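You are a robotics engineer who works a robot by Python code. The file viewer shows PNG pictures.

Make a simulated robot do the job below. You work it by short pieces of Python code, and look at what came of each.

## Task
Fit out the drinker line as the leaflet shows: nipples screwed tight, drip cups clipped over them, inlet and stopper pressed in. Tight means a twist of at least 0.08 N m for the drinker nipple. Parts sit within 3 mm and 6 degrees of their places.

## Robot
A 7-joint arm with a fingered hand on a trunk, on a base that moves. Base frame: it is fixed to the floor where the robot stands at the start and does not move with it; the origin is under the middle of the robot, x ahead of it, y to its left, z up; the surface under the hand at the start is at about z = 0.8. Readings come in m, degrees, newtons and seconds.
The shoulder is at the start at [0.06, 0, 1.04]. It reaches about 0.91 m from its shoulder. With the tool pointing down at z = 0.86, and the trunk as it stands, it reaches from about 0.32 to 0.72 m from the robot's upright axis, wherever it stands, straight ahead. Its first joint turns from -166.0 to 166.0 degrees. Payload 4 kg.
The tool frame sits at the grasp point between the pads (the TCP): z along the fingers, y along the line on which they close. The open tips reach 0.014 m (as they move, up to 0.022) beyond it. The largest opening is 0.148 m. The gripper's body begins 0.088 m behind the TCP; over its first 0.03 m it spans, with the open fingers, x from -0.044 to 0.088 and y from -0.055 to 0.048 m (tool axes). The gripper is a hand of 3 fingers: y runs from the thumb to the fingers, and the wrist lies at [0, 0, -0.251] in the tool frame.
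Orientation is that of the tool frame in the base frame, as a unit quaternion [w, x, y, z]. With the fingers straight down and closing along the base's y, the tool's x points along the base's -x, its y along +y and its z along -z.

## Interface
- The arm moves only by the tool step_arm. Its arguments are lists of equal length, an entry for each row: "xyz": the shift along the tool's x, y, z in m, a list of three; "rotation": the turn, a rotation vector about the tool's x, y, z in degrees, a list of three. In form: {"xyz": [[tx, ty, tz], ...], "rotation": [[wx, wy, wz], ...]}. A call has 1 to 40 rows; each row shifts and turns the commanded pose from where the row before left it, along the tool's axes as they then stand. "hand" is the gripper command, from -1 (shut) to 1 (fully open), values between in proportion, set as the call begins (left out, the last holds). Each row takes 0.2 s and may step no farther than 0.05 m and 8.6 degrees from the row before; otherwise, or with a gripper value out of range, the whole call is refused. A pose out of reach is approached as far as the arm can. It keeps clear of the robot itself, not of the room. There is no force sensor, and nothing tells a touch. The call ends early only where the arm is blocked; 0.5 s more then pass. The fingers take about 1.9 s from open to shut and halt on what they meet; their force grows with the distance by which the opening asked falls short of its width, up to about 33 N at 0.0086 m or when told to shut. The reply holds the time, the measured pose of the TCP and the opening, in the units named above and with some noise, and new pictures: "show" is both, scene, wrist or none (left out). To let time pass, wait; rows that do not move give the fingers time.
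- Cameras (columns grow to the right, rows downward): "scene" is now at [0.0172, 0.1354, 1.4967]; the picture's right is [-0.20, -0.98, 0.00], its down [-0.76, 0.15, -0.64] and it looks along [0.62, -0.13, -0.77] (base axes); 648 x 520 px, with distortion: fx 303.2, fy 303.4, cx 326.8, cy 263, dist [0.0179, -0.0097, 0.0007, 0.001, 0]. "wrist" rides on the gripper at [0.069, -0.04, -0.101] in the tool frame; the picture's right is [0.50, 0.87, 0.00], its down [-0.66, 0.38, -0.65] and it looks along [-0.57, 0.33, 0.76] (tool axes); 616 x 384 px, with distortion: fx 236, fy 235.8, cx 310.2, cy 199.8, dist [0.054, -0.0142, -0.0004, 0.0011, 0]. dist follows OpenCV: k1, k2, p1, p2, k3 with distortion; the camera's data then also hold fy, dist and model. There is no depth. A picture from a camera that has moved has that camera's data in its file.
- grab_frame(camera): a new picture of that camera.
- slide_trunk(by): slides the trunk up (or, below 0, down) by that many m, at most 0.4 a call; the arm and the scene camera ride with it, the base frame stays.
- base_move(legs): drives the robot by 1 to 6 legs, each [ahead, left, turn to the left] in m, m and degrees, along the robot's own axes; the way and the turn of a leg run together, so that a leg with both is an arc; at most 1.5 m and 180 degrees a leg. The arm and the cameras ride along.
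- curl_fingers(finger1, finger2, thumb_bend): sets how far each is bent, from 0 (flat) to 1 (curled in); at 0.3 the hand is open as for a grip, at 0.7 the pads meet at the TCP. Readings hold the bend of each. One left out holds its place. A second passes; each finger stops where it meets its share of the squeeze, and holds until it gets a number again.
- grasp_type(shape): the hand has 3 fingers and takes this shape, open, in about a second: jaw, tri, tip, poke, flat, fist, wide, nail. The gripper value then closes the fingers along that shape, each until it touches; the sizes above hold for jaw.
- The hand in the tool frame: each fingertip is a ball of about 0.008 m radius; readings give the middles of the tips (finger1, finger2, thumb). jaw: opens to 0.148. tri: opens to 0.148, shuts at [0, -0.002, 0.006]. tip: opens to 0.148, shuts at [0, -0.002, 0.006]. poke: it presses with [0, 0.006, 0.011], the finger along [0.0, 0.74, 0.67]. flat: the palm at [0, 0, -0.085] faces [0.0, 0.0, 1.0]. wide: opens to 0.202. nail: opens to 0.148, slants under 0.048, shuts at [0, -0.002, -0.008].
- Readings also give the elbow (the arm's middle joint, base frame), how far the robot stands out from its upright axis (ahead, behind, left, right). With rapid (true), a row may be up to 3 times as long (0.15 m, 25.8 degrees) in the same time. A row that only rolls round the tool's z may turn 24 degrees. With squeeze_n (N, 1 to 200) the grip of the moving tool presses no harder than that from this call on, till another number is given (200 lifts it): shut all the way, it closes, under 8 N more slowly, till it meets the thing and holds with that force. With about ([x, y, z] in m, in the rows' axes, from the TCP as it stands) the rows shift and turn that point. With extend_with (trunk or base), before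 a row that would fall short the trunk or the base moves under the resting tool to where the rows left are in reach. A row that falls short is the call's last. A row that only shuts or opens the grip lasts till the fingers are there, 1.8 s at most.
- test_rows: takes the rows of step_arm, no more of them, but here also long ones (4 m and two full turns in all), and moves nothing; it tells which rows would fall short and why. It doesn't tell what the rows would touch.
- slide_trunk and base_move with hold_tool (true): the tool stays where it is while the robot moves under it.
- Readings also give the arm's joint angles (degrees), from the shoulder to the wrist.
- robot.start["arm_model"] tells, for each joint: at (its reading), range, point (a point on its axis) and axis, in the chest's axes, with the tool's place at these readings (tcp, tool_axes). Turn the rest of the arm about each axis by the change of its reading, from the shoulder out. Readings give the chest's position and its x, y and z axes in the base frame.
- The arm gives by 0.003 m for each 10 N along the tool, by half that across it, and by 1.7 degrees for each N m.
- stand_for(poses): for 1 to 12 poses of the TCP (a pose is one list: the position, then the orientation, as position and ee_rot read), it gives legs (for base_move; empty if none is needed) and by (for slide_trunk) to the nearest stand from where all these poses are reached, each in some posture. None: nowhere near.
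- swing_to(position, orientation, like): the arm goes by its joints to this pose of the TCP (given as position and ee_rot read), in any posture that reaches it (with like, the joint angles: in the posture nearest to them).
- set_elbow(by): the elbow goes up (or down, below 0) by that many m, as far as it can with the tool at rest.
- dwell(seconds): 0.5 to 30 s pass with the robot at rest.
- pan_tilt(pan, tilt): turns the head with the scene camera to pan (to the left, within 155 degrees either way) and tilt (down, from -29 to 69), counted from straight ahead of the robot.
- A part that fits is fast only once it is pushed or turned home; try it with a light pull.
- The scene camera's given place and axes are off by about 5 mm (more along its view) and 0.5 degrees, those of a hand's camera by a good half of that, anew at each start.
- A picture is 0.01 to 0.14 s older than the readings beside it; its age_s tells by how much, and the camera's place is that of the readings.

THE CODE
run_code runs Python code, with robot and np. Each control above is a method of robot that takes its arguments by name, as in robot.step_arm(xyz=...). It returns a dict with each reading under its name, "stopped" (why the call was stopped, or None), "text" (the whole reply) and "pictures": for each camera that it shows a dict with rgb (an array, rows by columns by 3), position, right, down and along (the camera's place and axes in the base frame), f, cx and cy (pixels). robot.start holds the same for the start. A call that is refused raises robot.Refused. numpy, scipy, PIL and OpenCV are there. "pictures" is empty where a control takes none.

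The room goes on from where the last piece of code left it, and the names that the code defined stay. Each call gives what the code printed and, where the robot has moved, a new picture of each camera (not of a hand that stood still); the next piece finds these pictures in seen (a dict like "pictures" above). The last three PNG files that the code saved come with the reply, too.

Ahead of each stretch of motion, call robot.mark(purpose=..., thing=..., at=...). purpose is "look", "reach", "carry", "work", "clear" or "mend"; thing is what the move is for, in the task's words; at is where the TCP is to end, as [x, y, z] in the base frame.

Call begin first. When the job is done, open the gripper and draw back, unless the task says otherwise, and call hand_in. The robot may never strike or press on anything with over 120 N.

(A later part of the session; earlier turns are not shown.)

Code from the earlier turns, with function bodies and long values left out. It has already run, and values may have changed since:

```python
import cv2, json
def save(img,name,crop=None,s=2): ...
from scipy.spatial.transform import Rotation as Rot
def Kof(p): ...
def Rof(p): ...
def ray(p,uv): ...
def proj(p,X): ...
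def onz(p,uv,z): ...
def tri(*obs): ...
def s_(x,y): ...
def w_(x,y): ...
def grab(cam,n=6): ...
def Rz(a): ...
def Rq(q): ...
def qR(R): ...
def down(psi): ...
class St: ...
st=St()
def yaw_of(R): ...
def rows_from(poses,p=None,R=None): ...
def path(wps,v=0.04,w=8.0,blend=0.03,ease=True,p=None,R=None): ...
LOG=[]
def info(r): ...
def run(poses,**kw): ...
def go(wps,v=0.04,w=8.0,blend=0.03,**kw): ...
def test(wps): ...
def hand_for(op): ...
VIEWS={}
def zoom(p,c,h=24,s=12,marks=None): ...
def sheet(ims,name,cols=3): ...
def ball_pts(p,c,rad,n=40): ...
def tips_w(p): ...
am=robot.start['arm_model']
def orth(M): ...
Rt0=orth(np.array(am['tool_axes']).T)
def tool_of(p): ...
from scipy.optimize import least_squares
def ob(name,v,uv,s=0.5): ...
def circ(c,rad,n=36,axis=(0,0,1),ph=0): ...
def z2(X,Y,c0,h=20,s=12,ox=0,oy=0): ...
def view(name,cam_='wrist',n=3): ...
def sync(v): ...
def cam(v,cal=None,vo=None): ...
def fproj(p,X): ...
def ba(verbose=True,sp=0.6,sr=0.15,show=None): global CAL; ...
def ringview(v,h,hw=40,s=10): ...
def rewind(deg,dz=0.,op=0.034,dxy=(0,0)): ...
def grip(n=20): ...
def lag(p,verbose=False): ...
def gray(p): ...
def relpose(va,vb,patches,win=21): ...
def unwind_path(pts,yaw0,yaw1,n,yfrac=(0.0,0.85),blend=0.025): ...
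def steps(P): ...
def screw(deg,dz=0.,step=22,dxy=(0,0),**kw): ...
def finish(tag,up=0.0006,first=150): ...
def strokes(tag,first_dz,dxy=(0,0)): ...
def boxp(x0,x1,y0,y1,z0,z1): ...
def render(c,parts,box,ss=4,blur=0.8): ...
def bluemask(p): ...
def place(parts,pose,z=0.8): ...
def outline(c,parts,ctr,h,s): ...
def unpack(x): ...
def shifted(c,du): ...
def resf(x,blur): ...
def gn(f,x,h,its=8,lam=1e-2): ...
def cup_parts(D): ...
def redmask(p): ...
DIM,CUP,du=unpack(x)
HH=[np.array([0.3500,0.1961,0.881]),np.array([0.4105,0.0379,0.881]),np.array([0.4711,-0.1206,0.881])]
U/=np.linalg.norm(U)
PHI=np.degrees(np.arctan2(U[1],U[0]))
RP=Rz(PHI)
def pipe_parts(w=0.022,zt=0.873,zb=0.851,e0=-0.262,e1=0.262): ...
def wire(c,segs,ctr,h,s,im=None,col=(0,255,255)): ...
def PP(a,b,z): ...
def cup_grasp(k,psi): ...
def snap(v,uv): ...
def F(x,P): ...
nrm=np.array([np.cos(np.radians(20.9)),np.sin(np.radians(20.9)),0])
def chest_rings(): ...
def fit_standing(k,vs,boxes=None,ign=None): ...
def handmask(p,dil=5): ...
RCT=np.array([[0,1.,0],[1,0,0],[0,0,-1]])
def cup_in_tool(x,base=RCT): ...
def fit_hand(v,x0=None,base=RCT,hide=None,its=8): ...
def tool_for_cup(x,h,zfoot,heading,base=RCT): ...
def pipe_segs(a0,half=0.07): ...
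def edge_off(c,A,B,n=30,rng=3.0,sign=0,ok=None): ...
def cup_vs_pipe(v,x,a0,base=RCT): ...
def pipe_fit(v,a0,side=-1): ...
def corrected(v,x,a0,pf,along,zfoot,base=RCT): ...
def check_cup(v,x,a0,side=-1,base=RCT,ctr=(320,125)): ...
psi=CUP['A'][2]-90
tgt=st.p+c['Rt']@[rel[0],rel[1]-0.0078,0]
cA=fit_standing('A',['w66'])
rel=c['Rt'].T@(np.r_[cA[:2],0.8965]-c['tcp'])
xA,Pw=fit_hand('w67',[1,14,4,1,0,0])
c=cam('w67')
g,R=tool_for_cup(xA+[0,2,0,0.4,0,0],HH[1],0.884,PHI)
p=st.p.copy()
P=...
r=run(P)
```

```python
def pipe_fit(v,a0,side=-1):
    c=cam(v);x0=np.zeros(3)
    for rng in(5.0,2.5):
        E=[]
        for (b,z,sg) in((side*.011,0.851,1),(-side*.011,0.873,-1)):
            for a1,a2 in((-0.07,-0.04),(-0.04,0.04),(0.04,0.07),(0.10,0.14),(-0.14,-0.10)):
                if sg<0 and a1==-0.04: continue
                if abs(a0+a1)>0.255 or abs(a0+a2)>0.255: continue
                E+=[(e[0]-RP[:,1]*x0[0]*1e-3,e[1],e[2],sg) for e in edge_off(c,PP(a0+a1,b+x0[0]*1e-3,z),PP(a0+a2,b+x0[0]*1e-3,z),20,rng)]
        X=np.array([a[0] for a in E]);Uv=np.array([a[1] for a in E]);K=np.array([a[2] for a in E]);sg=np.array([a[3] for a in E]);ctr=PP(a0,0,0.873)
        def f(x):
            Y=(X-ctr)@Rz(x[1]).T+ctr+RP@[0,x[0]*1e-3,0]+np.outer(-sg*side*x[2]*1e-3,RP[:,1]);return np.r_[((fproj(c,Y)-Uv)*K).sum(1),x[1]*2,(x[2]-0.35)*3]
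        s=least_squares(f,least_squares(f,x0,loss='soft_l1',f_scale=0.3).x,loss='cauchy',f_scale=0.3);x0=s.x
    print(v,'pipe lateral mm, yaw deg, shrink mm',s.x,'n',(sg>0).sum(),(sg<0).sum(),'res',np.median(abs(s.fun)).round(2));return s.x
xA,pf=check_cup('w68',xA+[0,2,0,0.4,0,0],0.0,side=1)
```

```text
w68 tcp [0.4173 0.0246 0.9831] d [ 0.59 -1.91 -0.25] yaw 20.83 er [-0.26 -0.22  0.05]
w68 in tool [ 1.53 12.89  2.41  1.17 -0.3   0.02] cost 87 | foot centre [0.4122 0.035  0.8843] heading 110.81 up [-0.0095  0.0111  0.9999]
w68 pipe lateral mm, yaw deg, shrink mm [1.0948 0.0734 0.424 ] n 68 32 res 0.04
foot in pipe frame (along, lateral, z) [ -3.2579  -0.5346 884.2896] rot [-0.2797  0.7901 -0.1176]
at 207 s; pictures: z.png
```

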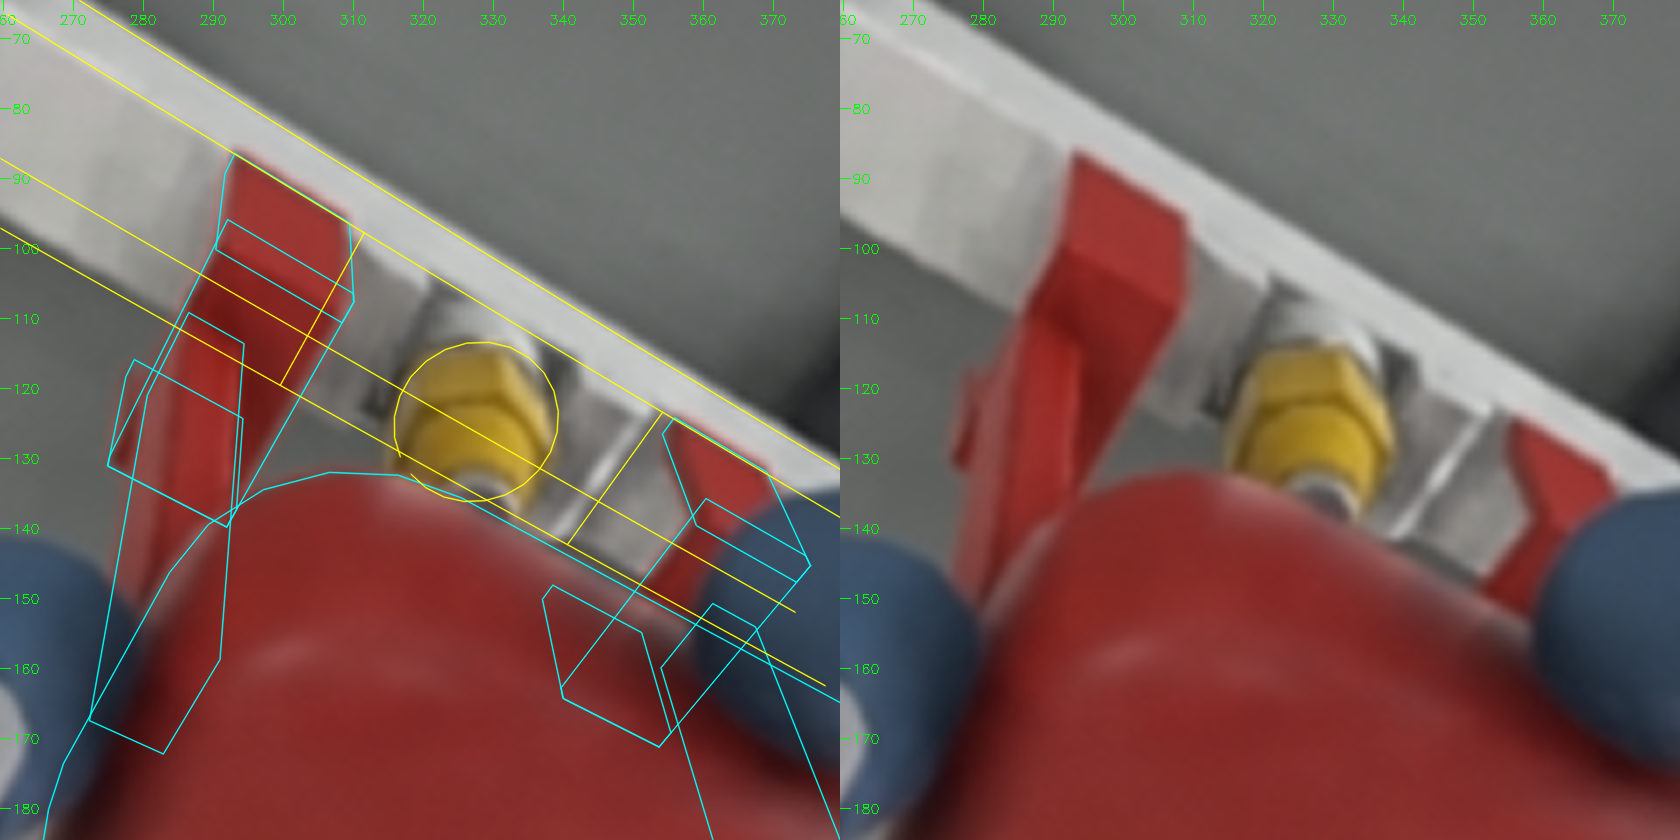

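```python
g,R=corrected('w68',xA,0.0,pf,-0.0012,0.8755);print((g-st.p)*1000)
r=go([(g,R)],v=0.006);print(r['fingertips'])
xA,pf=check_cup('w69',xA,0.0,side=1)
```

```text
foot in pipe frame (along, lateral, z) [ -3.2579  -0.5346 884.2896] rot [-0.2797  0.7901 -0.1176]
[-1.2831  0.26   -8.9649]
t=208.3 p=[0.4165 0.0265 0.9755] d=[ 1.1 -0.3  1.1] yaw=20.7 er=[-0.11 -0.13 -0.23] op=0.0545 j=[19.5, 19.3, 25.9, 125.6, -11.9, 38.0, -96.2] stop=None
[[0.03, 0.0177, 0.0052], [-0.03, 0.0179, 0.0055], [-0.0004, -0.0301, 0.0038]]
w69 tcp [0.4165 0.0255 0.9742] d [ 1.09 -1.3  -0.18] yaw 20.83 er [-0.23 -0.26 -0.14]
w69 in tool [ 1.46 13.16  2.4   1.13 -0.28 -0.31] cost 122 | foot centre [0.4104 0.0374 0.8756] heading 111.14 up [-0.     -0.0011  1.    ]
w69 pipe lateral mm, yaw deg, shrink mm [0.6272 0.0228 0.4721] n 47 32 res 0.04
foot in pipe frame (along, lateral, z) [ -0.4339   0.2468 875.5833] rot [-0.0252 -0.0591  0.2106]
at 208 s; pictures: scene, wrist, z.png
```

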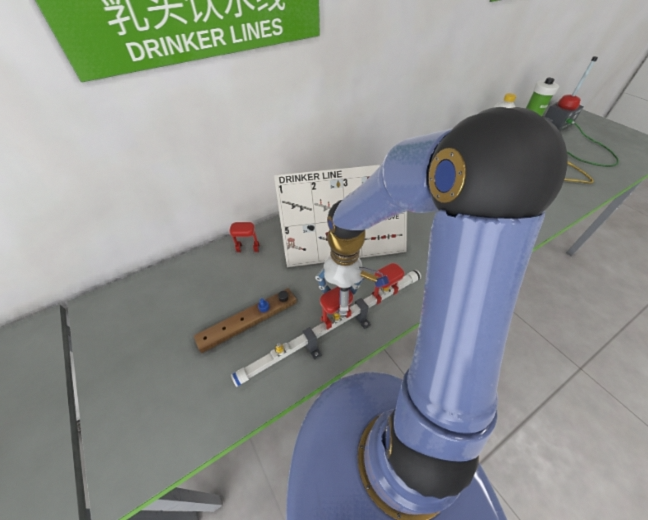

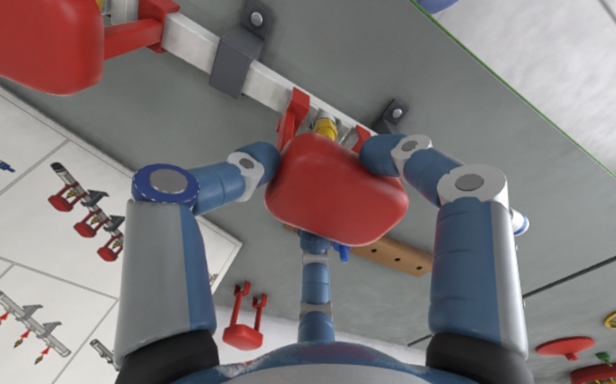

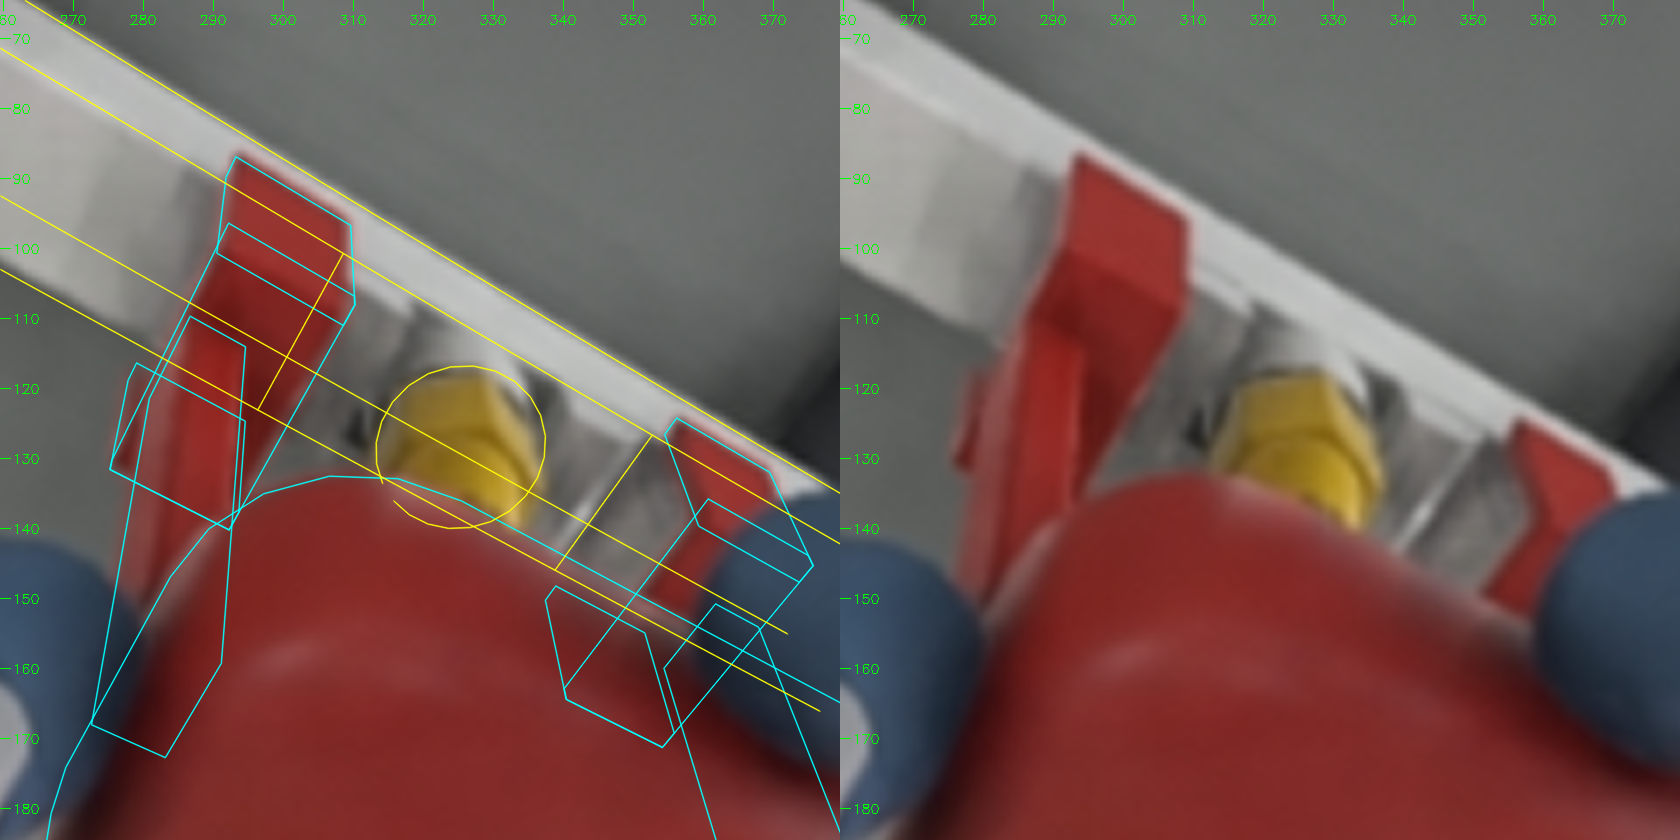

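```python
def seat_cup(v,x,a0,pf,along,tag,side):
    g,R=corrected(v,x,a0,pf,along,0.8752);d0=VIEWS[v]['tcp'][2]-st.p[2]
    run([(g,R),(g-[0,0,0.002],R),(g-[0,0,0.005],R),(g-[0,0,0.008],R)])
    p=view(tag+'a');x1,_=fit_hand(tag+'a',x);q,_=cup_vs_pipe(tag+'a',x1,a0)
    if q[2]>0.8695 or np.abs(x1[3:]-x[3:]).max()>1.5: print('CHECK');return x1,False
    robot.mark(purpose='work',thing='drip cup',at=(st.p-[0,0,0.017]).tolist())
    go([(st.p-[0,0,q[2]-0.8502+0.0055],st.R)],v=0.005)
    p=view(tag+'b');x2,_=fit_hand(tag+'b',x1);q,_=cup_vs_pipe(tag+'b',x2,a0)
    if q[2]>0.8525: print('CHECK depth');return x2,False
    zh=(p['tcp'][2]+st.last['position'][2])/2
    go([(np.r_[st.p[:2],zh+0.0035],st.R)],v=0.005)
    p=view(tag+'c');x3,_=fit_hand(tag+'c',x2);q,_=cup_vs_pipe(tag+'c',x3,a0)
    sheet([zoom(VIEWS[tag+k],(320,125),60,5) for k in'abc'],'z.png',3)
    return x3,True
xA,ok=seat_cup('w69',xA,0.0,pf,-0.0010,'wf',1)
```

```text
foot in pipe frame (along, lateral, z) [ -0.4339   0.2468 875.5833] rot [-0.0252 -0.0591  0.2106]
t=209.3 p=[0.4168 0.0248 0.9666] d=[ 1.6 -1.4  0.6] yaw=21.0 er=[-0.2   0.07  0.21] op=0.0538 j=[19.1, 20.8, 25.5, 125.5, -12.6, 37.2, -95.7] stop=None
wfa tcp [0.4159 0.0257 0.9663] d [ 0.73 -0.5   0.27] yaw 20.85 er [-0.11  0.32  0.07]
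wfa in tool [ 1.4  13.17  2.52  0.69  0.06 -0.65] cost 136 | foot centre [0.4081 0.0383 0.8676] heading 111.49 up [ 0.0183 -0.0073  0.9998]
foot in pipe frame (along, lateral, z) [  1.1816   2.092  867.6369] rot [ 0.826  -0.7679  0.5742]
t=210.7 p=[0.4165 0.0255 0.9478] d=[ 1.3 -0.7  4.7] yaw=20.9 er=[-0.16 -0.16  0.09] op=0.0538 j=[17.8, 23.2, 24.0, 126.2, -14.7, 34.0, -94.0] stop=None
wfb tcp [0.416  0.0256 0.9479] d [ 0.84 -0.58  4.77] yaw 20.82 er [-0.2  -0.24  0.04]
wfb in tool [ 1.45 13.13  1.81  0.87 -0.27 -0.79] cost 158 | foot centre [0.4098 0.0379 0.8498] heading 111.61 up [ 0.0022 -0.0047  1.    ]
foot in pipe frame (along, lateral, z) [  0.2145   0.6724 849.8227] rot [ 0.0166 -0.2972  0.6811]
t=211.4 p=[0.416  0.0239 0.9488] d=[ 0.8 -2.3 -2.5] yaw=20.9 er=[-0.29 -0.06  0.09] op=0.0538 j=[17.9, 22.8, 24.2, 126.3, -14.5, 34.4, -94.1] stop=None
wfc tcp [0.4157 0.0249 0.9493] d [ 0.47 -1.32 -2.04] yaw 20.85 er [-0.29 -0.05  0.07]
wfc in tool [ 1.51 12.92  2.64  0.89 -0.45 -0.83] cost 157 | foot centre [0.4094 0.0369 0.8504] heading 111.68 up [ 0.0025 -0.004   1.    ]
foot in pipe frame (along, lateral, z) [ -0.5814   1.413  850.4233] rot [ 0.05   -0.2645  0.7512]
at 211 s; pictures: scene, wrist, z.png
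```

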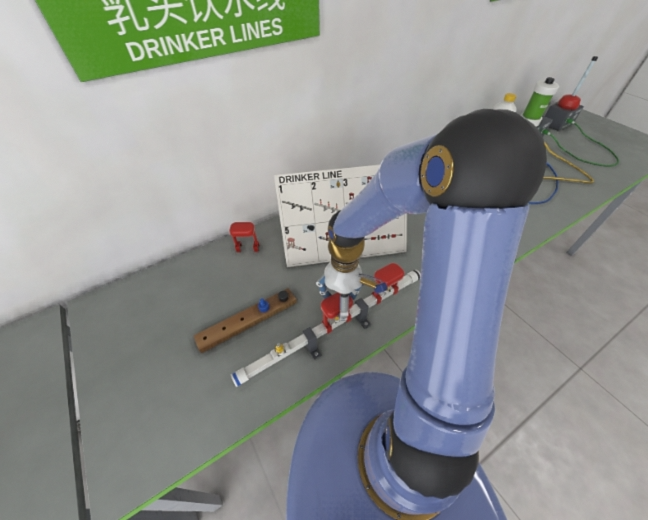

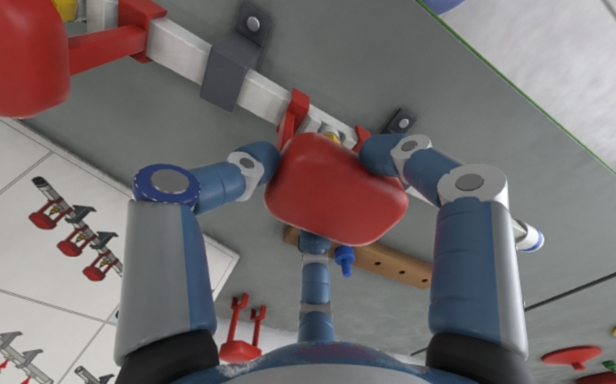

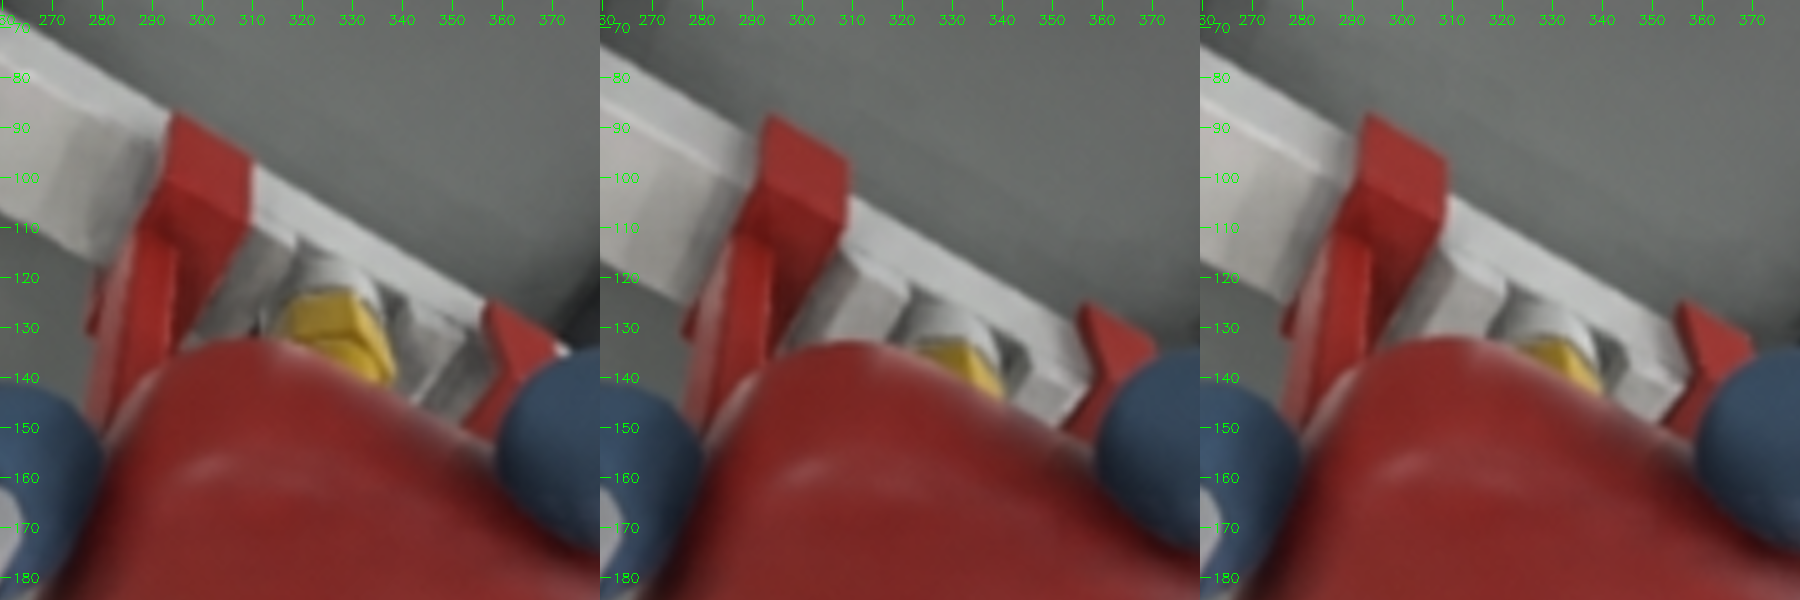

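```python
c=cam('w65');print('wall n',[round(float(onz(c,u,0.8)@nrm),4) for u in[(335,264),(400,272),(425,276)]])
c=cam('w0');print('wall n',[round(float(onz(c,u,0.8)@nrm),4) for u in[(345,284),(420,292)]])
c=cam('w65');o,d=ray(c,(497,180));o=c['Rt'].T@(o-c['tcp']);d=c['Rt'].T@d;nf=np.array([0.5,-0.866,0]);k=(0.011-o@nf)/(d@nf);q=o+k*d;print('knuckle',q,q@[.866,.5,0])
ims=[]
for v in('w57','w50'):
    c=cam(v);im=cv2.resize(c['rgb'],None,fx=2,fy=2)
    for z,rad,col in((0.80,0.12,(0,255,255)),(0.70,0.12,(0,255,0)),(0.60,0.12,(255,0,255)),(0.93,0.23,(255,255,0))):
        S=circ([0,0,z],rad,200);d=S-c['position'];S=S[(d@c['along'])>0.5*np.linalg.norm(d,axis=1)]
        for u in fproj(c,S): cv2.circle(im,(int(u[0]*2),int(u[1]*2)),1,col,-1)
    ims.append(im[100:,:700])
sheet(ims,'z.png',2)
rim=np.array([onz(cam('s7'),u,0.93) for u in[(288,500),(300,425),(315,398),(335,380),(365,373),(395,378)]]);print(rim[:,:2],rim@nrm)
```

```text
wall n [0.9428, 0.9417, 0.9439]
wall n [0.9518, 0.9555]
knuckle [ 0.0617  0.0229 -0.048 ] 0.0649451564317881
[[ 0.0495  0.2071]
 [ 0.1615  0.1694]
 [ 0.2055  0.131 ]
 [ 0.2331  0.0816]
 [ 0.2345  0.0132]
 [ 0.2109 -0.0479]] [0.1201 0.2113 0.2387 0.2469 0.2238 0.1799]
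at 211 s; pictures: z.png
```

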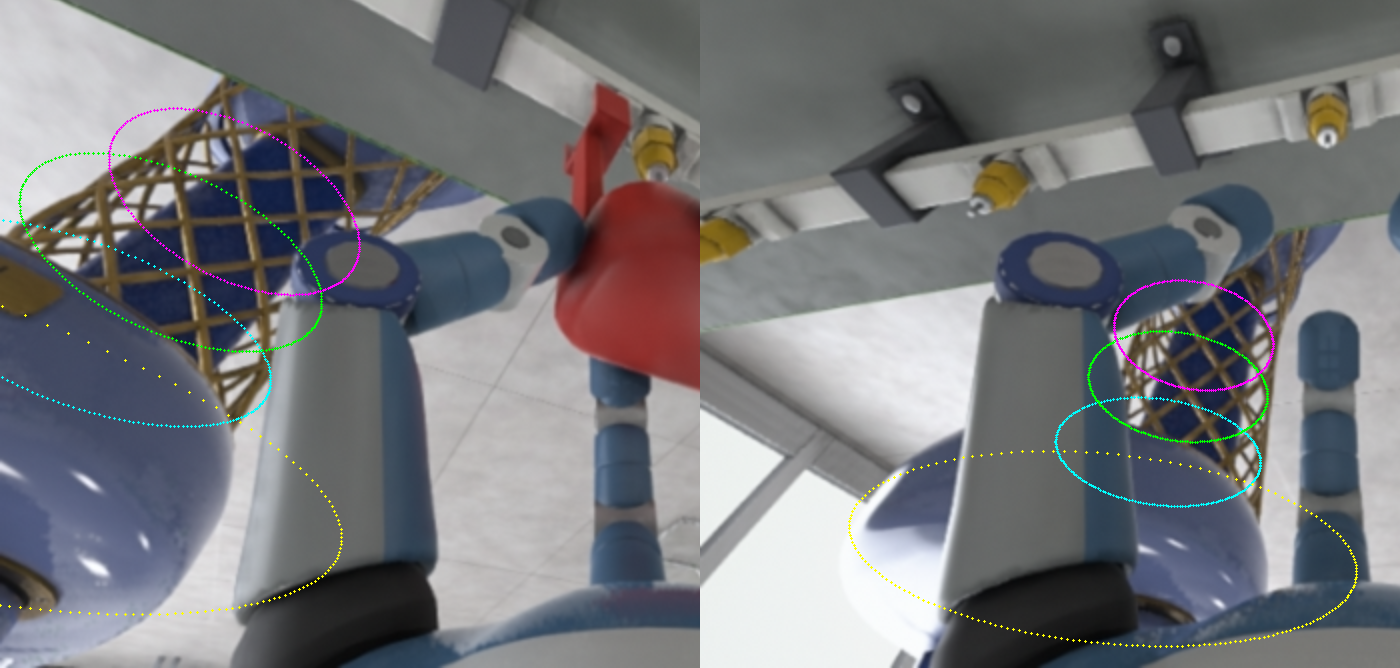

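```python
robot.mark(purpose='clear',thing='drip cup',at=[st.p[0],st.p[1],1.0])
r=run([(np.r_[st.p[:2],0.9495],st.R)]*3,hand=hand_for(0.084));print(r['fingertips'])
view('w70')
psi=CUP['B'][2]-90
rad=np.array([np.cos(np.radians(20)),np.sin(np.radians(20)),0]);TILT=Rot.from_rotvec(np.cross(rad,[0,0,1.])*6,degrees=True).as_matrix()
RB=TILT@down(psi);print('tool z',RB[:,2])
gB=np.array([CUP['B'][0],CUP['B'][1],0.8958])-RB@[0,0.0078,0.006];print(gB)
adv=0.10*nrm
way=gB-adv+[-0.02,-0.008,0.05]
P=path([(st.p+[0,0,0.06],st.R),(way+[-0.04,-0.04,0.04],RB),(way,RB)]);steps(P);test(P)
robot.mark(purpose='reach',thing='drip cup',at=gB.tolist())
r=run(P);print(r['text'])
```

```text
t=212.5 p=[0.4148 0.0254 0.9494] d=[-0.4 -0.8 -0.1] yaw=20.9 er=[-0.13  0.32  0.09] op=0.0779 j=[18.1, 23.0, 24.3, 126.1, -14.3, 34.6, -94.3] stop=None
[[0.0423, 0.0239, 0.0063], [-0.042, 0.0238, 0.0062], [0.0004, -0.0464, 0.0054]]
w70 tcp [0.4164 0.025  0.9491] d [ 1.21 -1.2  -0.43] yaw 20.86 er [-0.11  0.21  0.08]
tool z [ 0.0982  0.0358 -0.9945]
[0.7871 0.267  0.9014]
12 rows; max step 0.0368 4.3
every row is in reach
fingertips at the last pose, as now bent (base frame): [[0.638, 0.254, 0.942], [0.72, 0.24, 0.95], [0.667, 0.178, 0.942]]
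t=215.5 p=[0.6738 0.2231 0.9514] d=[ 0.1 -0.3  0. ] yaw=-10.1 er=[-0.1   0.18 -0.19] op=0.084 j=[-13.3, 61.7, 16.0, 50.4, -15.8, 63.7, -53.3] stop=None
clock: 215.5
position: [0.6738, 0.2231, 0.9514]
ee_rot: [0.046, 0.087, 0.995, 0.021]
opening: 0.084
shape: jaw
bend: [0.47, 0.47, 0.47]
fingertips: [[0.0443, 0.0256, 0.0067], [-0.0439, 0.0252, 0.0056], [0.0003, -0.05, 0.0063]]
joint angles: [-13.3, 61.7, 16.0, 50.4, -15.8, 63.7, -53.3]
elbow: [0.3599, 0.0824, 1.2828]
joints allow a turn about the tool's z of: [250.0, -130.0]
trunk travel left (down, up): [-0.587, 0.003]
robot x, y, heading: [0.0016, -0.0029, -0.1]
stands out: [0.746, 0.285, 0.324, 0.261]
chest position: [-0.0006, 0.0004, 1.1522]
chest axes: [[1.0, 0.0, -0.0002], [0.0, 1.0, -0.0002], [0.0002, 0.0002, 1.0]]
head pan, tilt: [-11.5, 50.5]
at 216 s; pictures: scene, wrist
```

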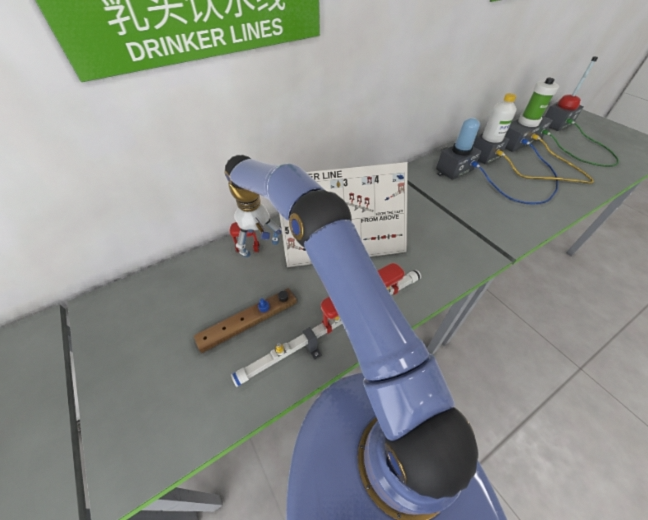

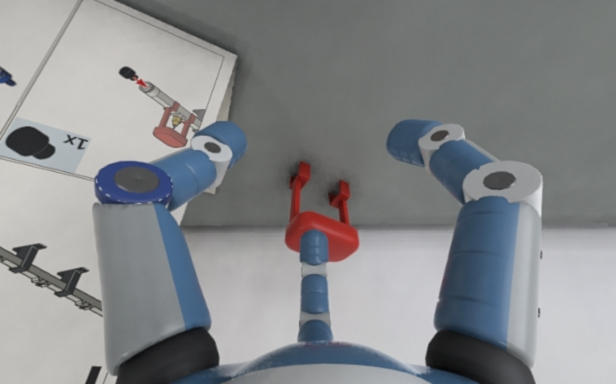

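```python
view('w71');CUP['B']=fit_standing('B',['w71'])
print('top left',tri((cam('s2'),(268.3,139.5)),(cam('s3'),(275,175.5))))
# edge line from two planes
def plane(v,a,b):
    o,d1=ray(cam(v),a);_,d2=ray(cam(v),b);n=np.cross(d1,d2);n/=np.linalg.norm(n);return n,n@o
n1,k1=plane('s0',(283,244),(268,140));n2,k2=plane('w0',(264,211),(217,338));n3,k3=plane('w71',(237,56),(205,137))
for z in(0.8,0.9,1.0,1.05):
    A=np.array([n1[:2],n2[:2],n3[:2]]);b=np.array([k1-n1[2]*z,k2-n2[2]*z,k3-n3[2]*z]);print(z,np.linalg.lstsq(A,b,rcond=None)[0])
save(VIEWS['w71']['rgb'],'w.png',(0,0,400,384),3)
```

```text
w71 tcp [0.6739 0.2225 0.9512] d [ 0.19 -0.84 -0.15] yaw -10.05 er [-0.12  0.18 -0.12]
B ['w71'] [787.7227 274.9729  79.7103] was [ 0.789   0.2749 80.1911] cost 29
top left (array([0.8047, 0.1397, 1.0741]), [0.36, 0.33])
0.8 [0.6782 0.1483]
0.9 [0.7192 0.1453]
1.0 [0.7602 0.1423]
1.05 [0.7806 0.1408]
at 216 s; pictures: w.png
```

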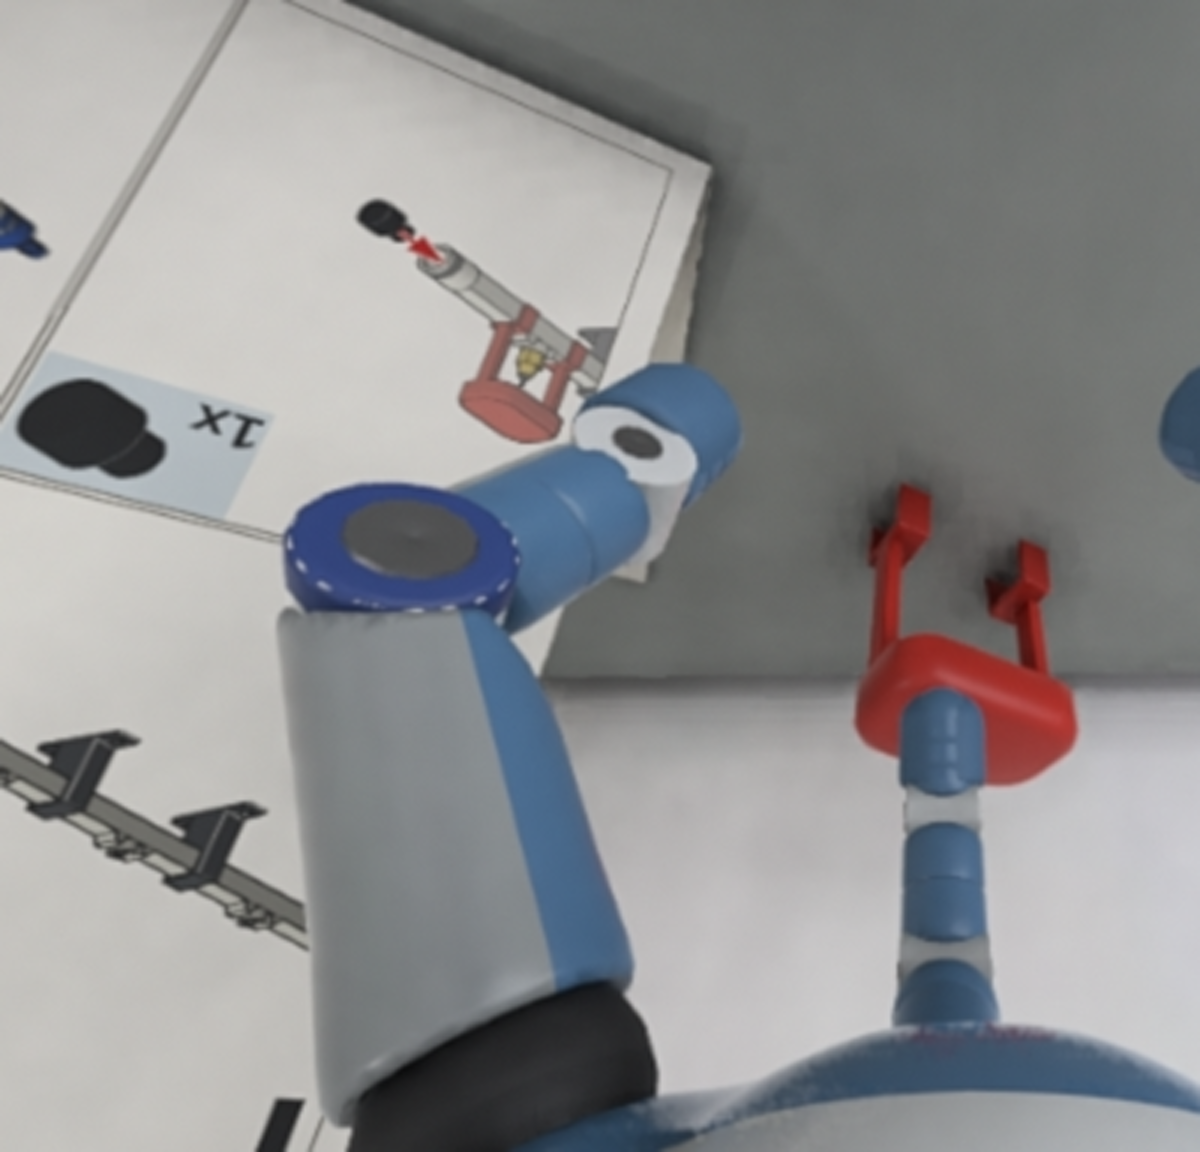

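```python
def base(legs,**kw):
    a=st.last; x0,y0,h0=a['robot x, y, heading']
    r=robot.base_move(legs=legs,**kw); st.last=r; LOG.append(r); print(r['text'])
    if not kw.get('hold_tool'):
        x1,y1,h1=r['robot x, y, heading']; D=Rz(h1-h0)
        st.p=D@(st.p-[x0,y0,0])+[x1,y1,0]; st.R=D@st.R
    info(r); return r
r=base([[float(adv[0]),float(adv[1]),0.0]])
```

```text
clock: 217.1
position: [0.7671, 0.258, 0.9521]
ee_rot: [0.046, 0.087, 0.995, 0.021]
opening: 0.084
shape: jaw
bend: [0.47, 0.47, 0.47]
fingertips: [[0.0443, 0.0256, 0.0067], [-0.0439, 0.0252, 0.0056], [0.0003, -0.05, 0.0063]]
joint angles: [-13.3, 61.7, 16.0, 50.5, -15.8, 63.6, -53.3]
elbow: [0.4548, 0.1197, 1.2795]
trunk travel left (down, up): [-0.588, 0.002]
robot x, y, heading: [0.0952, 0.0354, -0.1]
stands out: [0.746, 0.335, 0.324, 0.299]
chest position: [0.0934, 0.0367, 1.1529]
chest axes: [[1.0, 0.0, -0.0006], [0.0, 1.0, -0.0003], [0.0006, 0.0003, 1.0]]
head pan, tilt: [-11.5, 50.5]
t=217.1 p=[0.7671 0.258  0.9521] d=[-0.2 -3.7  0.7] yaw=-10.1 er=[-0.1   0.18 -0.19] op=0.084 j=[-13.3, 61.7, 16.0, 50.5, -15.8, 63.6, -53.3] stop=None
at 217 s; pictures: scene, wrist
```

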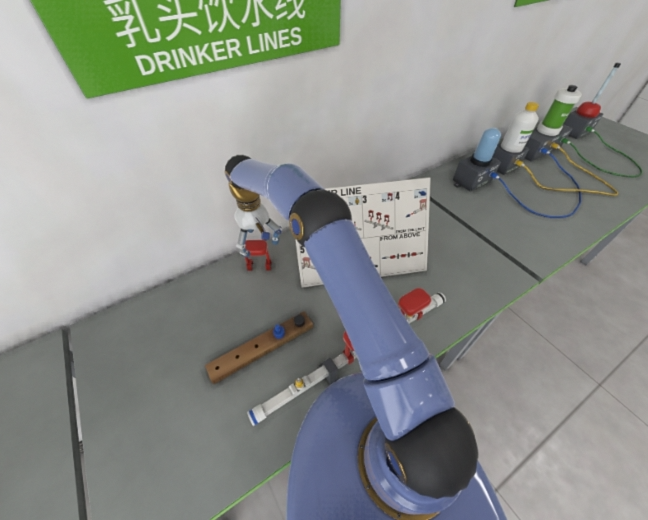

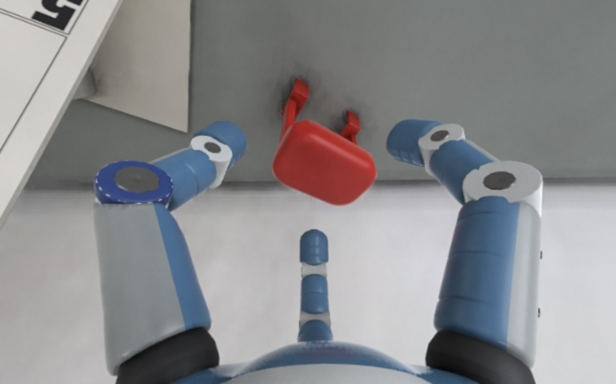

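```python
view('w72');view('s8','scene')
cB=fit_standing('B',['w72']);c=cam('w72')
sheet([outline(c,place(cup_parts(DIM),cB),(314,170),100,4),outline(cam('s8'),sum([place(cup_parts(DIM),[HH[i][0],HH[i][1],PHI],0.851) for i in(1,2)],[]),(340,360),100,4)],'z.png',2)
gB=np.array([cB[0],cB[1],0.8958])-RB@[0,0.0078,0.006]
test([(gB+(st.p-c['tcp'])+[0,0,0.03],RB),(gB+(st.p-c['tcp']),RB)])
```

```text
w72 tcp [0.7662 0.2584 0.9521] d [-1.1  -3.29  0.71] yaw -10.14 er [-0.08  0.02 -0.21]
B ['w72'] [788.5076 275.46    79.4761] was [ 0.7877  0.275  79.7103] cost 49
every row is in reach
fingertips at the last pose, as now bent (base frame): [[0.748, 0.3, 0.892], [0.834, 0.284, 0.9], [0.778, 0.218, 0.892]]
at 217 s; pictures: scene, wrist, z.png
```

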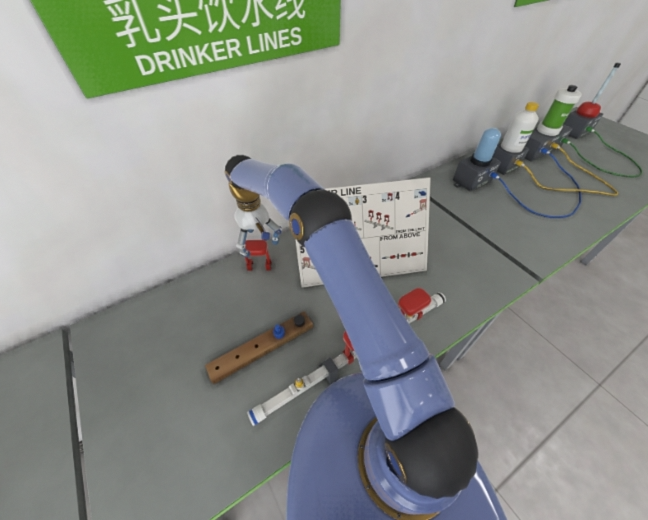

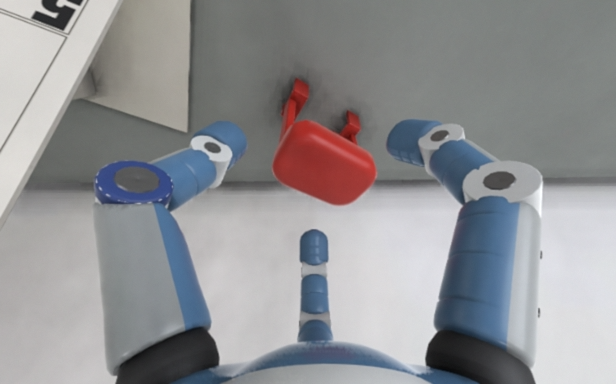

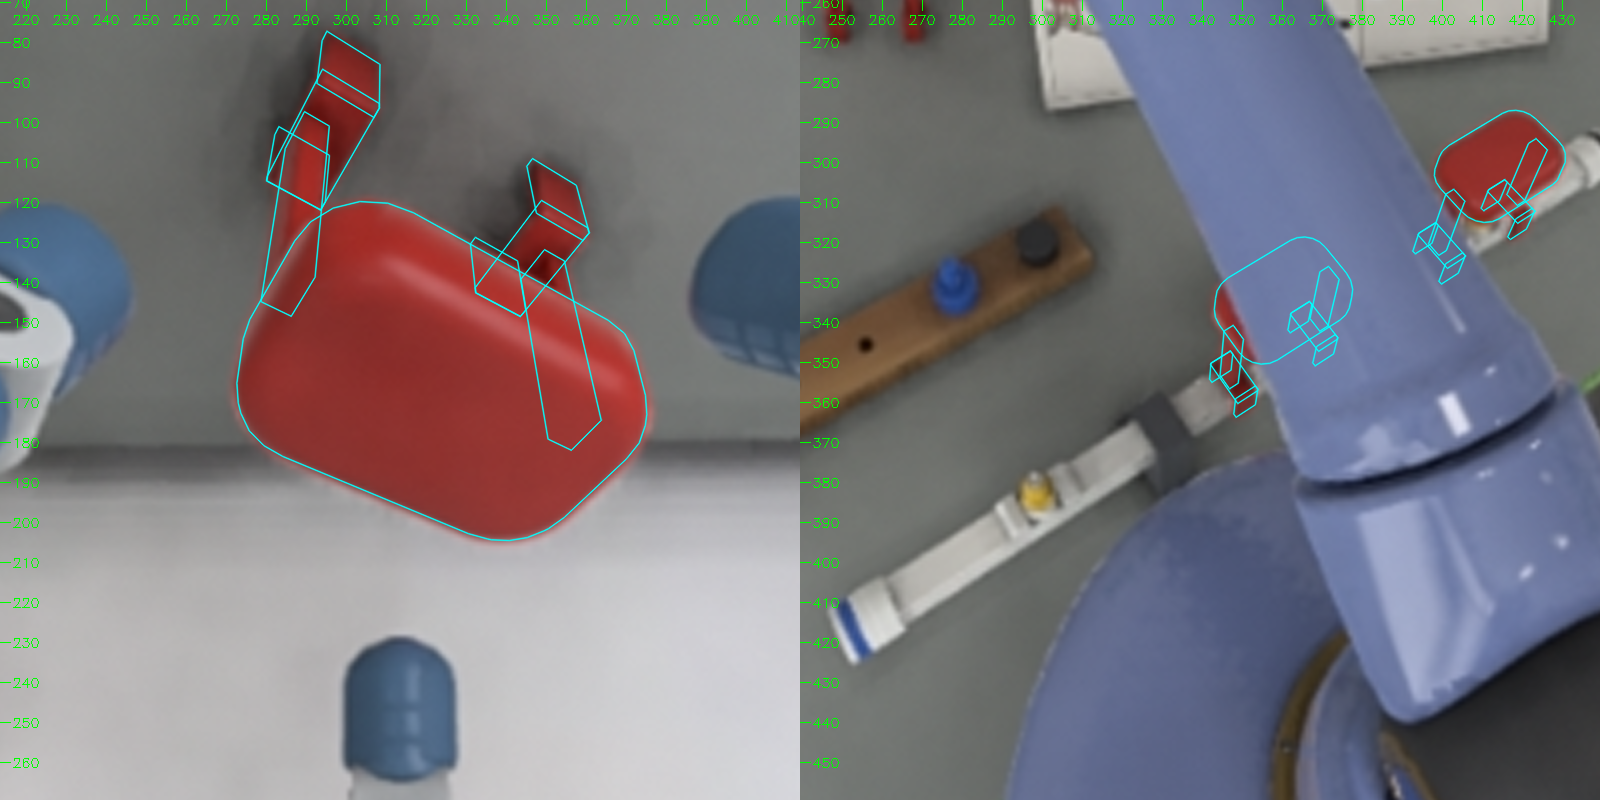

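```python
st.p=(c['tcp']+np.array(st.last['position']))/2
CUP['B']=cB;RB=TILT@down(cB[2]-90+0.2)
gB=np.array([cB[0],cB[1],0.8958])-RB@[0,0.0078,0.006]
r=go([(gB+[0,0,0.03],RB),(gB,RB)],v=0.016,blend=0.008)
view('w73');cB=fit_standing('B',['w73']);c=cam('w73')
rel=c['Rt'].T@(np.r_[cB[:2],0.8958]-c['tcp']);print('cup in tool',rel*1000,cB[2]-90-yaw_of(c['Rt']))
if abs(rel[0])<0.002 and abs(rel[1]-0.0078)<0.0025 and abs(rel[2]-0.006)<0.002:
    r=run([(st.p,st.R)],hand=-1);print(r['fingertips'],r['bend'])
```

```text
t=219.2 p=[0.7865 0.268  0.9002] d=[-0.   0.4 -1.2] yaw=-10.7 er=[-0.    0.16 -0.25] op=0.084 j=[-15.4, 72.8, 15.4, 36.7, -16.1, 65.8, -54.3] stop=None
w73 tcp [0.786  0.2667 0.8999] d [-0.55 -0.92 -1.43] yaw -10.58 er [-0.16  0.29 -0.14]
B ['w73'] [787.0002 273.866   79.1   ] was [ 0.7885  0.2755 79.4761] cost 74
cup in tool [0.6826 7.0572 4.4341] -0.32072218468922387
t=220.7 p=[0.786  0.268  0.9001] d=[-0.5  0.4 -1.3] yaw=-10.6 er=[-0.01  0.16 -0.12] op=0.0549 j=[-15.4, 72.7, 15.4, 37.0, -16.1, 65.7, -54.2] stop=None
[[0.0307, 0.0179, 0.0044], [-0.031, 0.0179, 0.0052], [-0.0003, -0.0338, 0.0046]] [0.55, 0.55, 0.56]
at 221 s; pictures: scene, wrist
```

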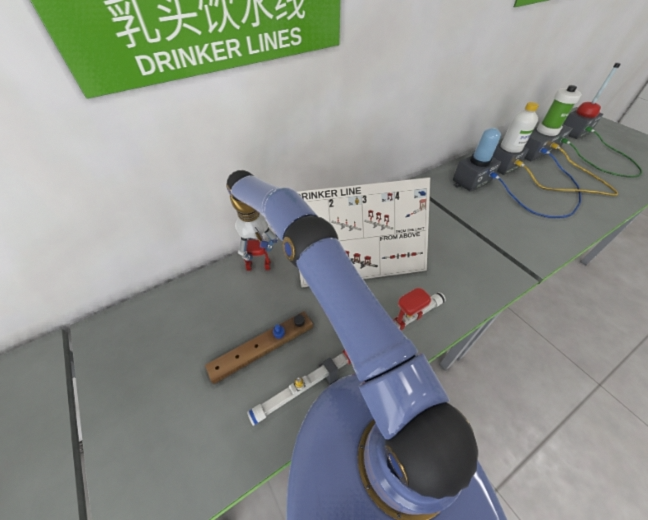

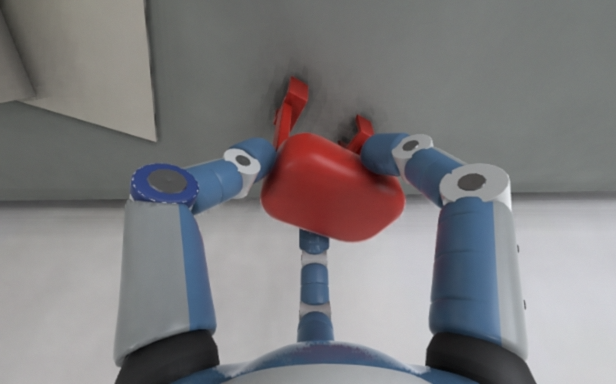

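```python
view('w74');c=cam('w74')
r0=Rot.from_matrix(c['Rt'].T@Rz(cB[2])@RCT.T).as_rotvec(degrees=True);print(r0)
xB,Pw=fit_hand('w74',np.r_[1,11,4,r0])
sheet([outline(c,Pw,(335,165),90,5)],'z.png',1)
```

```text
w74 tcp [0.7855 0.2667 0.8999] d [-1.05 -0.86 -1.45] yaw -10.59 er [-0.18  0.3  -0.15]
[2.8161 4.9069 0.4313]
w74 in tool [ 1.24 10.87  2.93  3.1   4.31 -0.85] cost 68 | foot centre [0.7874 0.277  0.8009] heading 80.35 up [-0.0097  0.0077  0.9999]
at 221 s; pictures: z.png
```

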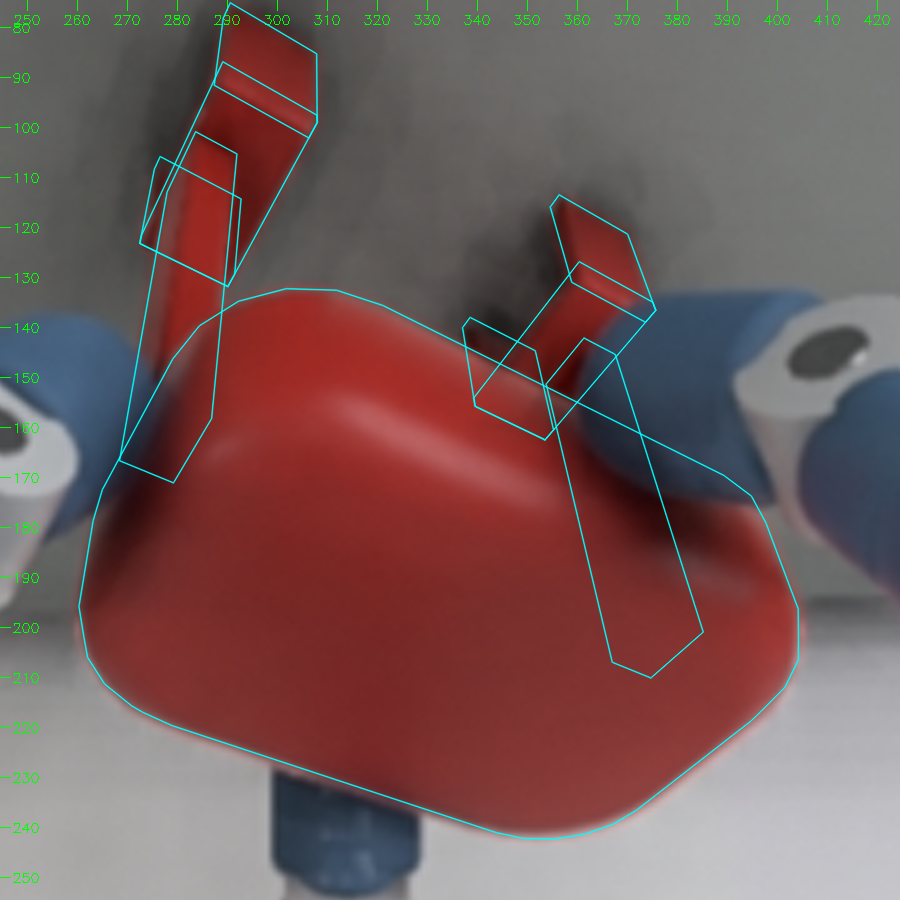

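```python
tv=np.array([-nrm[1],nrm[0],0])
def nt(p): return np.round([p@nrm,p@tv,p[2]],4)
c0=cam('s0');print('legs',nt(onz(c0,(212,503),0.0)),nt(onz(c0,(436,344),0.0)),nt(onz(cam('s8'),(441,368),0.0)),nt(onz(cam('s8'),(585,262),0.0)))
print('seams',nt(onz(c0,(45,430),0.8)),nt(onz(cam('s2'),(480,203),0.8)))
JP=np.array(am['point']);JA=np.array(am['axis']);JA/=np.linalg.norm(JA,axis=1)[:,None];Q0=np.array(am['at']);RNG=np.array(am['range'])
def fk(q,chest):
    R=np.eye(3);t=np.zeros(3);pts=[]
    for i in range(7):
        pts.append(R@JP[i]+t+chest)
        D=Rot.from_rotvec(JA[i]*np.radians(q[i]-Q0[i])).as_matrix(); t=t+R@(JP[i]-D@JP[i]); R=R@D
    return R@np.array(am['tcp'])+t+chest,R@Rt0,np.array(pts)
def ik(p,R,chest,q0,wq=None):
    def f(q):
        a,B,_=fk(q,chest);return np.r_[(a-p)*1000,Rot.from_matrix(B@R.T).as_rotvec(degrees=True)*5,(q-q0)*0.002,(q-RNG.mean(1))/(RNG[:,1]-RNG[:,0])*2*np.abs((q-RNG.mean(1))/(RNG[:,1]-RNG[:,0])*2)*0.5]
    s=least_squares(f,np.clip(q0,RNG[:,0]+1,RNG[:,1]-1),bounds=(RNG[:,0],RNG[:,1]));return s.x,np.abs(s.fun[:6]).max()
print(fk(np.array(st.last['joint angles']),np.array(st.last['chest position']))[0],st.last['position'])
def level(zdir,alpha,roll=0):
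    """tool z along zdir pitched down by alpha, thumb up, then rolled"""
    z=np.array(zdir)*np.cos(np.radians(alpha))-np.array([0,0,1.])*np.sin(np.radians(alpha)); y=-(np.array([0,0,1.])-z*z[2]);y/=np.linalg.norm(y)
    return np.c_[np.cross(y,z),y,z]@Rz(roll)
for nm,a,zd,ts in(('inlet',0.31,-U,(0.0,0.1,0.15,0.2,0.3)),('stopper',-0.31,U,(-0.2,-0.3,-0.35,-0.4,-0.5))):
  for extra in(0,0.04):
    p=PP(a+np.sign(a)*extra,0,0.862)
    for t in ts:
        ch=tv*t+[0,0,1.152];best=None
        for j5 in(-60,60):
          for j7 in(-90,90):
            q,e=ik(p,level(zd,7),ch,np.array([-np.degrees(np.arctan2(p[1]-ch[1],p[0]-ch[0])),50,0,90,j5,60,j7]))
            if best is None or (e<0.5 and (best[1]>=0.5 or abs(q[5])+0.05*abs(q[6])<abs(best[0][5])+0.05*abs(best[0][6]))): best=(q,e)
        print(nm,extra,t,np.round(best[0]),round(best[1],2),np.round(fk(best[0],ch)[2][3],2))
```

```text
legs [0.3355 0.4926 0.    ] [ 0.3371 -0.7052  0.    ] [ 0.3457 -0.6911  0.    ] [ 0.3442 -2.0311  0.    ]
seams [0.4889 0.5447 0.8   ] [ 0.485  -0.7681  0.8   ]
[0.7864 0.2683 0.9012] [0.786, 0.268, 0.9001]
inlet 0 0.0 [-87.  94. -29.  46. -17. 111. -38.] 0.0 [0.1  0.33 1.09]
inlet 0 0.1 [-86.  84. -27.  76. -21.  91. -32.] 0.0 [0.06 0.43 1.15]
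inlet 0 0.15 [-84.  82. -26.  86. -24.  83. -29.] 0.0 [0.06 0.47 1.17]
inlet 0 0.2 [-81.  80. -26.  93. -28.  76. -26.] 0.0 [0.06 0.52 1.18]
inlet 0 0.3 [-73.  80. -28. 105. -38.  63. -20.] 0.0 [0.07 0.6  1.18]
inlet 0.04 0.0 [-92. 101. -47.  37.  -0. 115. -47.] 9.87 [0.08 0.33 1.06]
inlet 0.04 0.1 [-87.  87. -27.  66. -19.  98. -34.] 0.0 [0.06 0.43 1.14]
inlet 0.04 0.15 [-86.  84. -26.  78. -22.  89. -32.] 0.0 [0.05 0.48 1.16]
inlet 0.04 0.2 [-83.  82. -26.  87. -25.  81. -29.] 0.0 [0.04 0.52 1.17]
inlet 0.04 0.3 [-77.  80. -27. 101. -33.  68. -23.] 0.0 [0.05 0.6  1.18]
stopper 0 -0.2 [ 46.  92.  31.  54.  15. 105.  38.] 0.0 [ 0.38 -0.42  1.11]
stopper 0 -0.3 [46. 85. 30. 80. 19. 86. 34.] 0.0 [ 0.42 -0.51  1.15]
stopper 0 -0.35 [44. 83. 30. 89. 22. 78. 31.] 0.0 [ 0.44 -0.55  1.16]
stopper 0 -0.4 [41. 82. 31. 96. 25. 71. 29.] 0.0 [ 0.47 -0.58  1.17]
stopper 0 -0.5 [ 33.  82.  31. 106.  36.  58.  21.] 0.0 [ 0.53 -0.63  1.17]
stopper 0.04 -0.2 [ 49. 102.  48.  37.   0. 115.  47.] 0.61 [ 0.37 -0.41  1.06]
stopper 0.04 -0.3 [47. 87. 30. 71. 17. 93. 36.] 0.0 [ 0.41 -0.51  1.14]
stopper 0.04 -0.35 [45. 84. 30. 82. 19. 85. 33.] 0.0 [ 0.43 -0.56  1.15]
stopper 0.04 -0.4 [43. 82. 30. 90. 22. 77. 31.] 0.0 [ 0.46 -0.59  1.16]
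stopper 0.04 -0.5 [ 36.  81.  31. 103.  31.  63.  25.] 0.0 [ 0.52 -0.65  1.17]
at 221 s; pictures: none, as the robot has not moved
```

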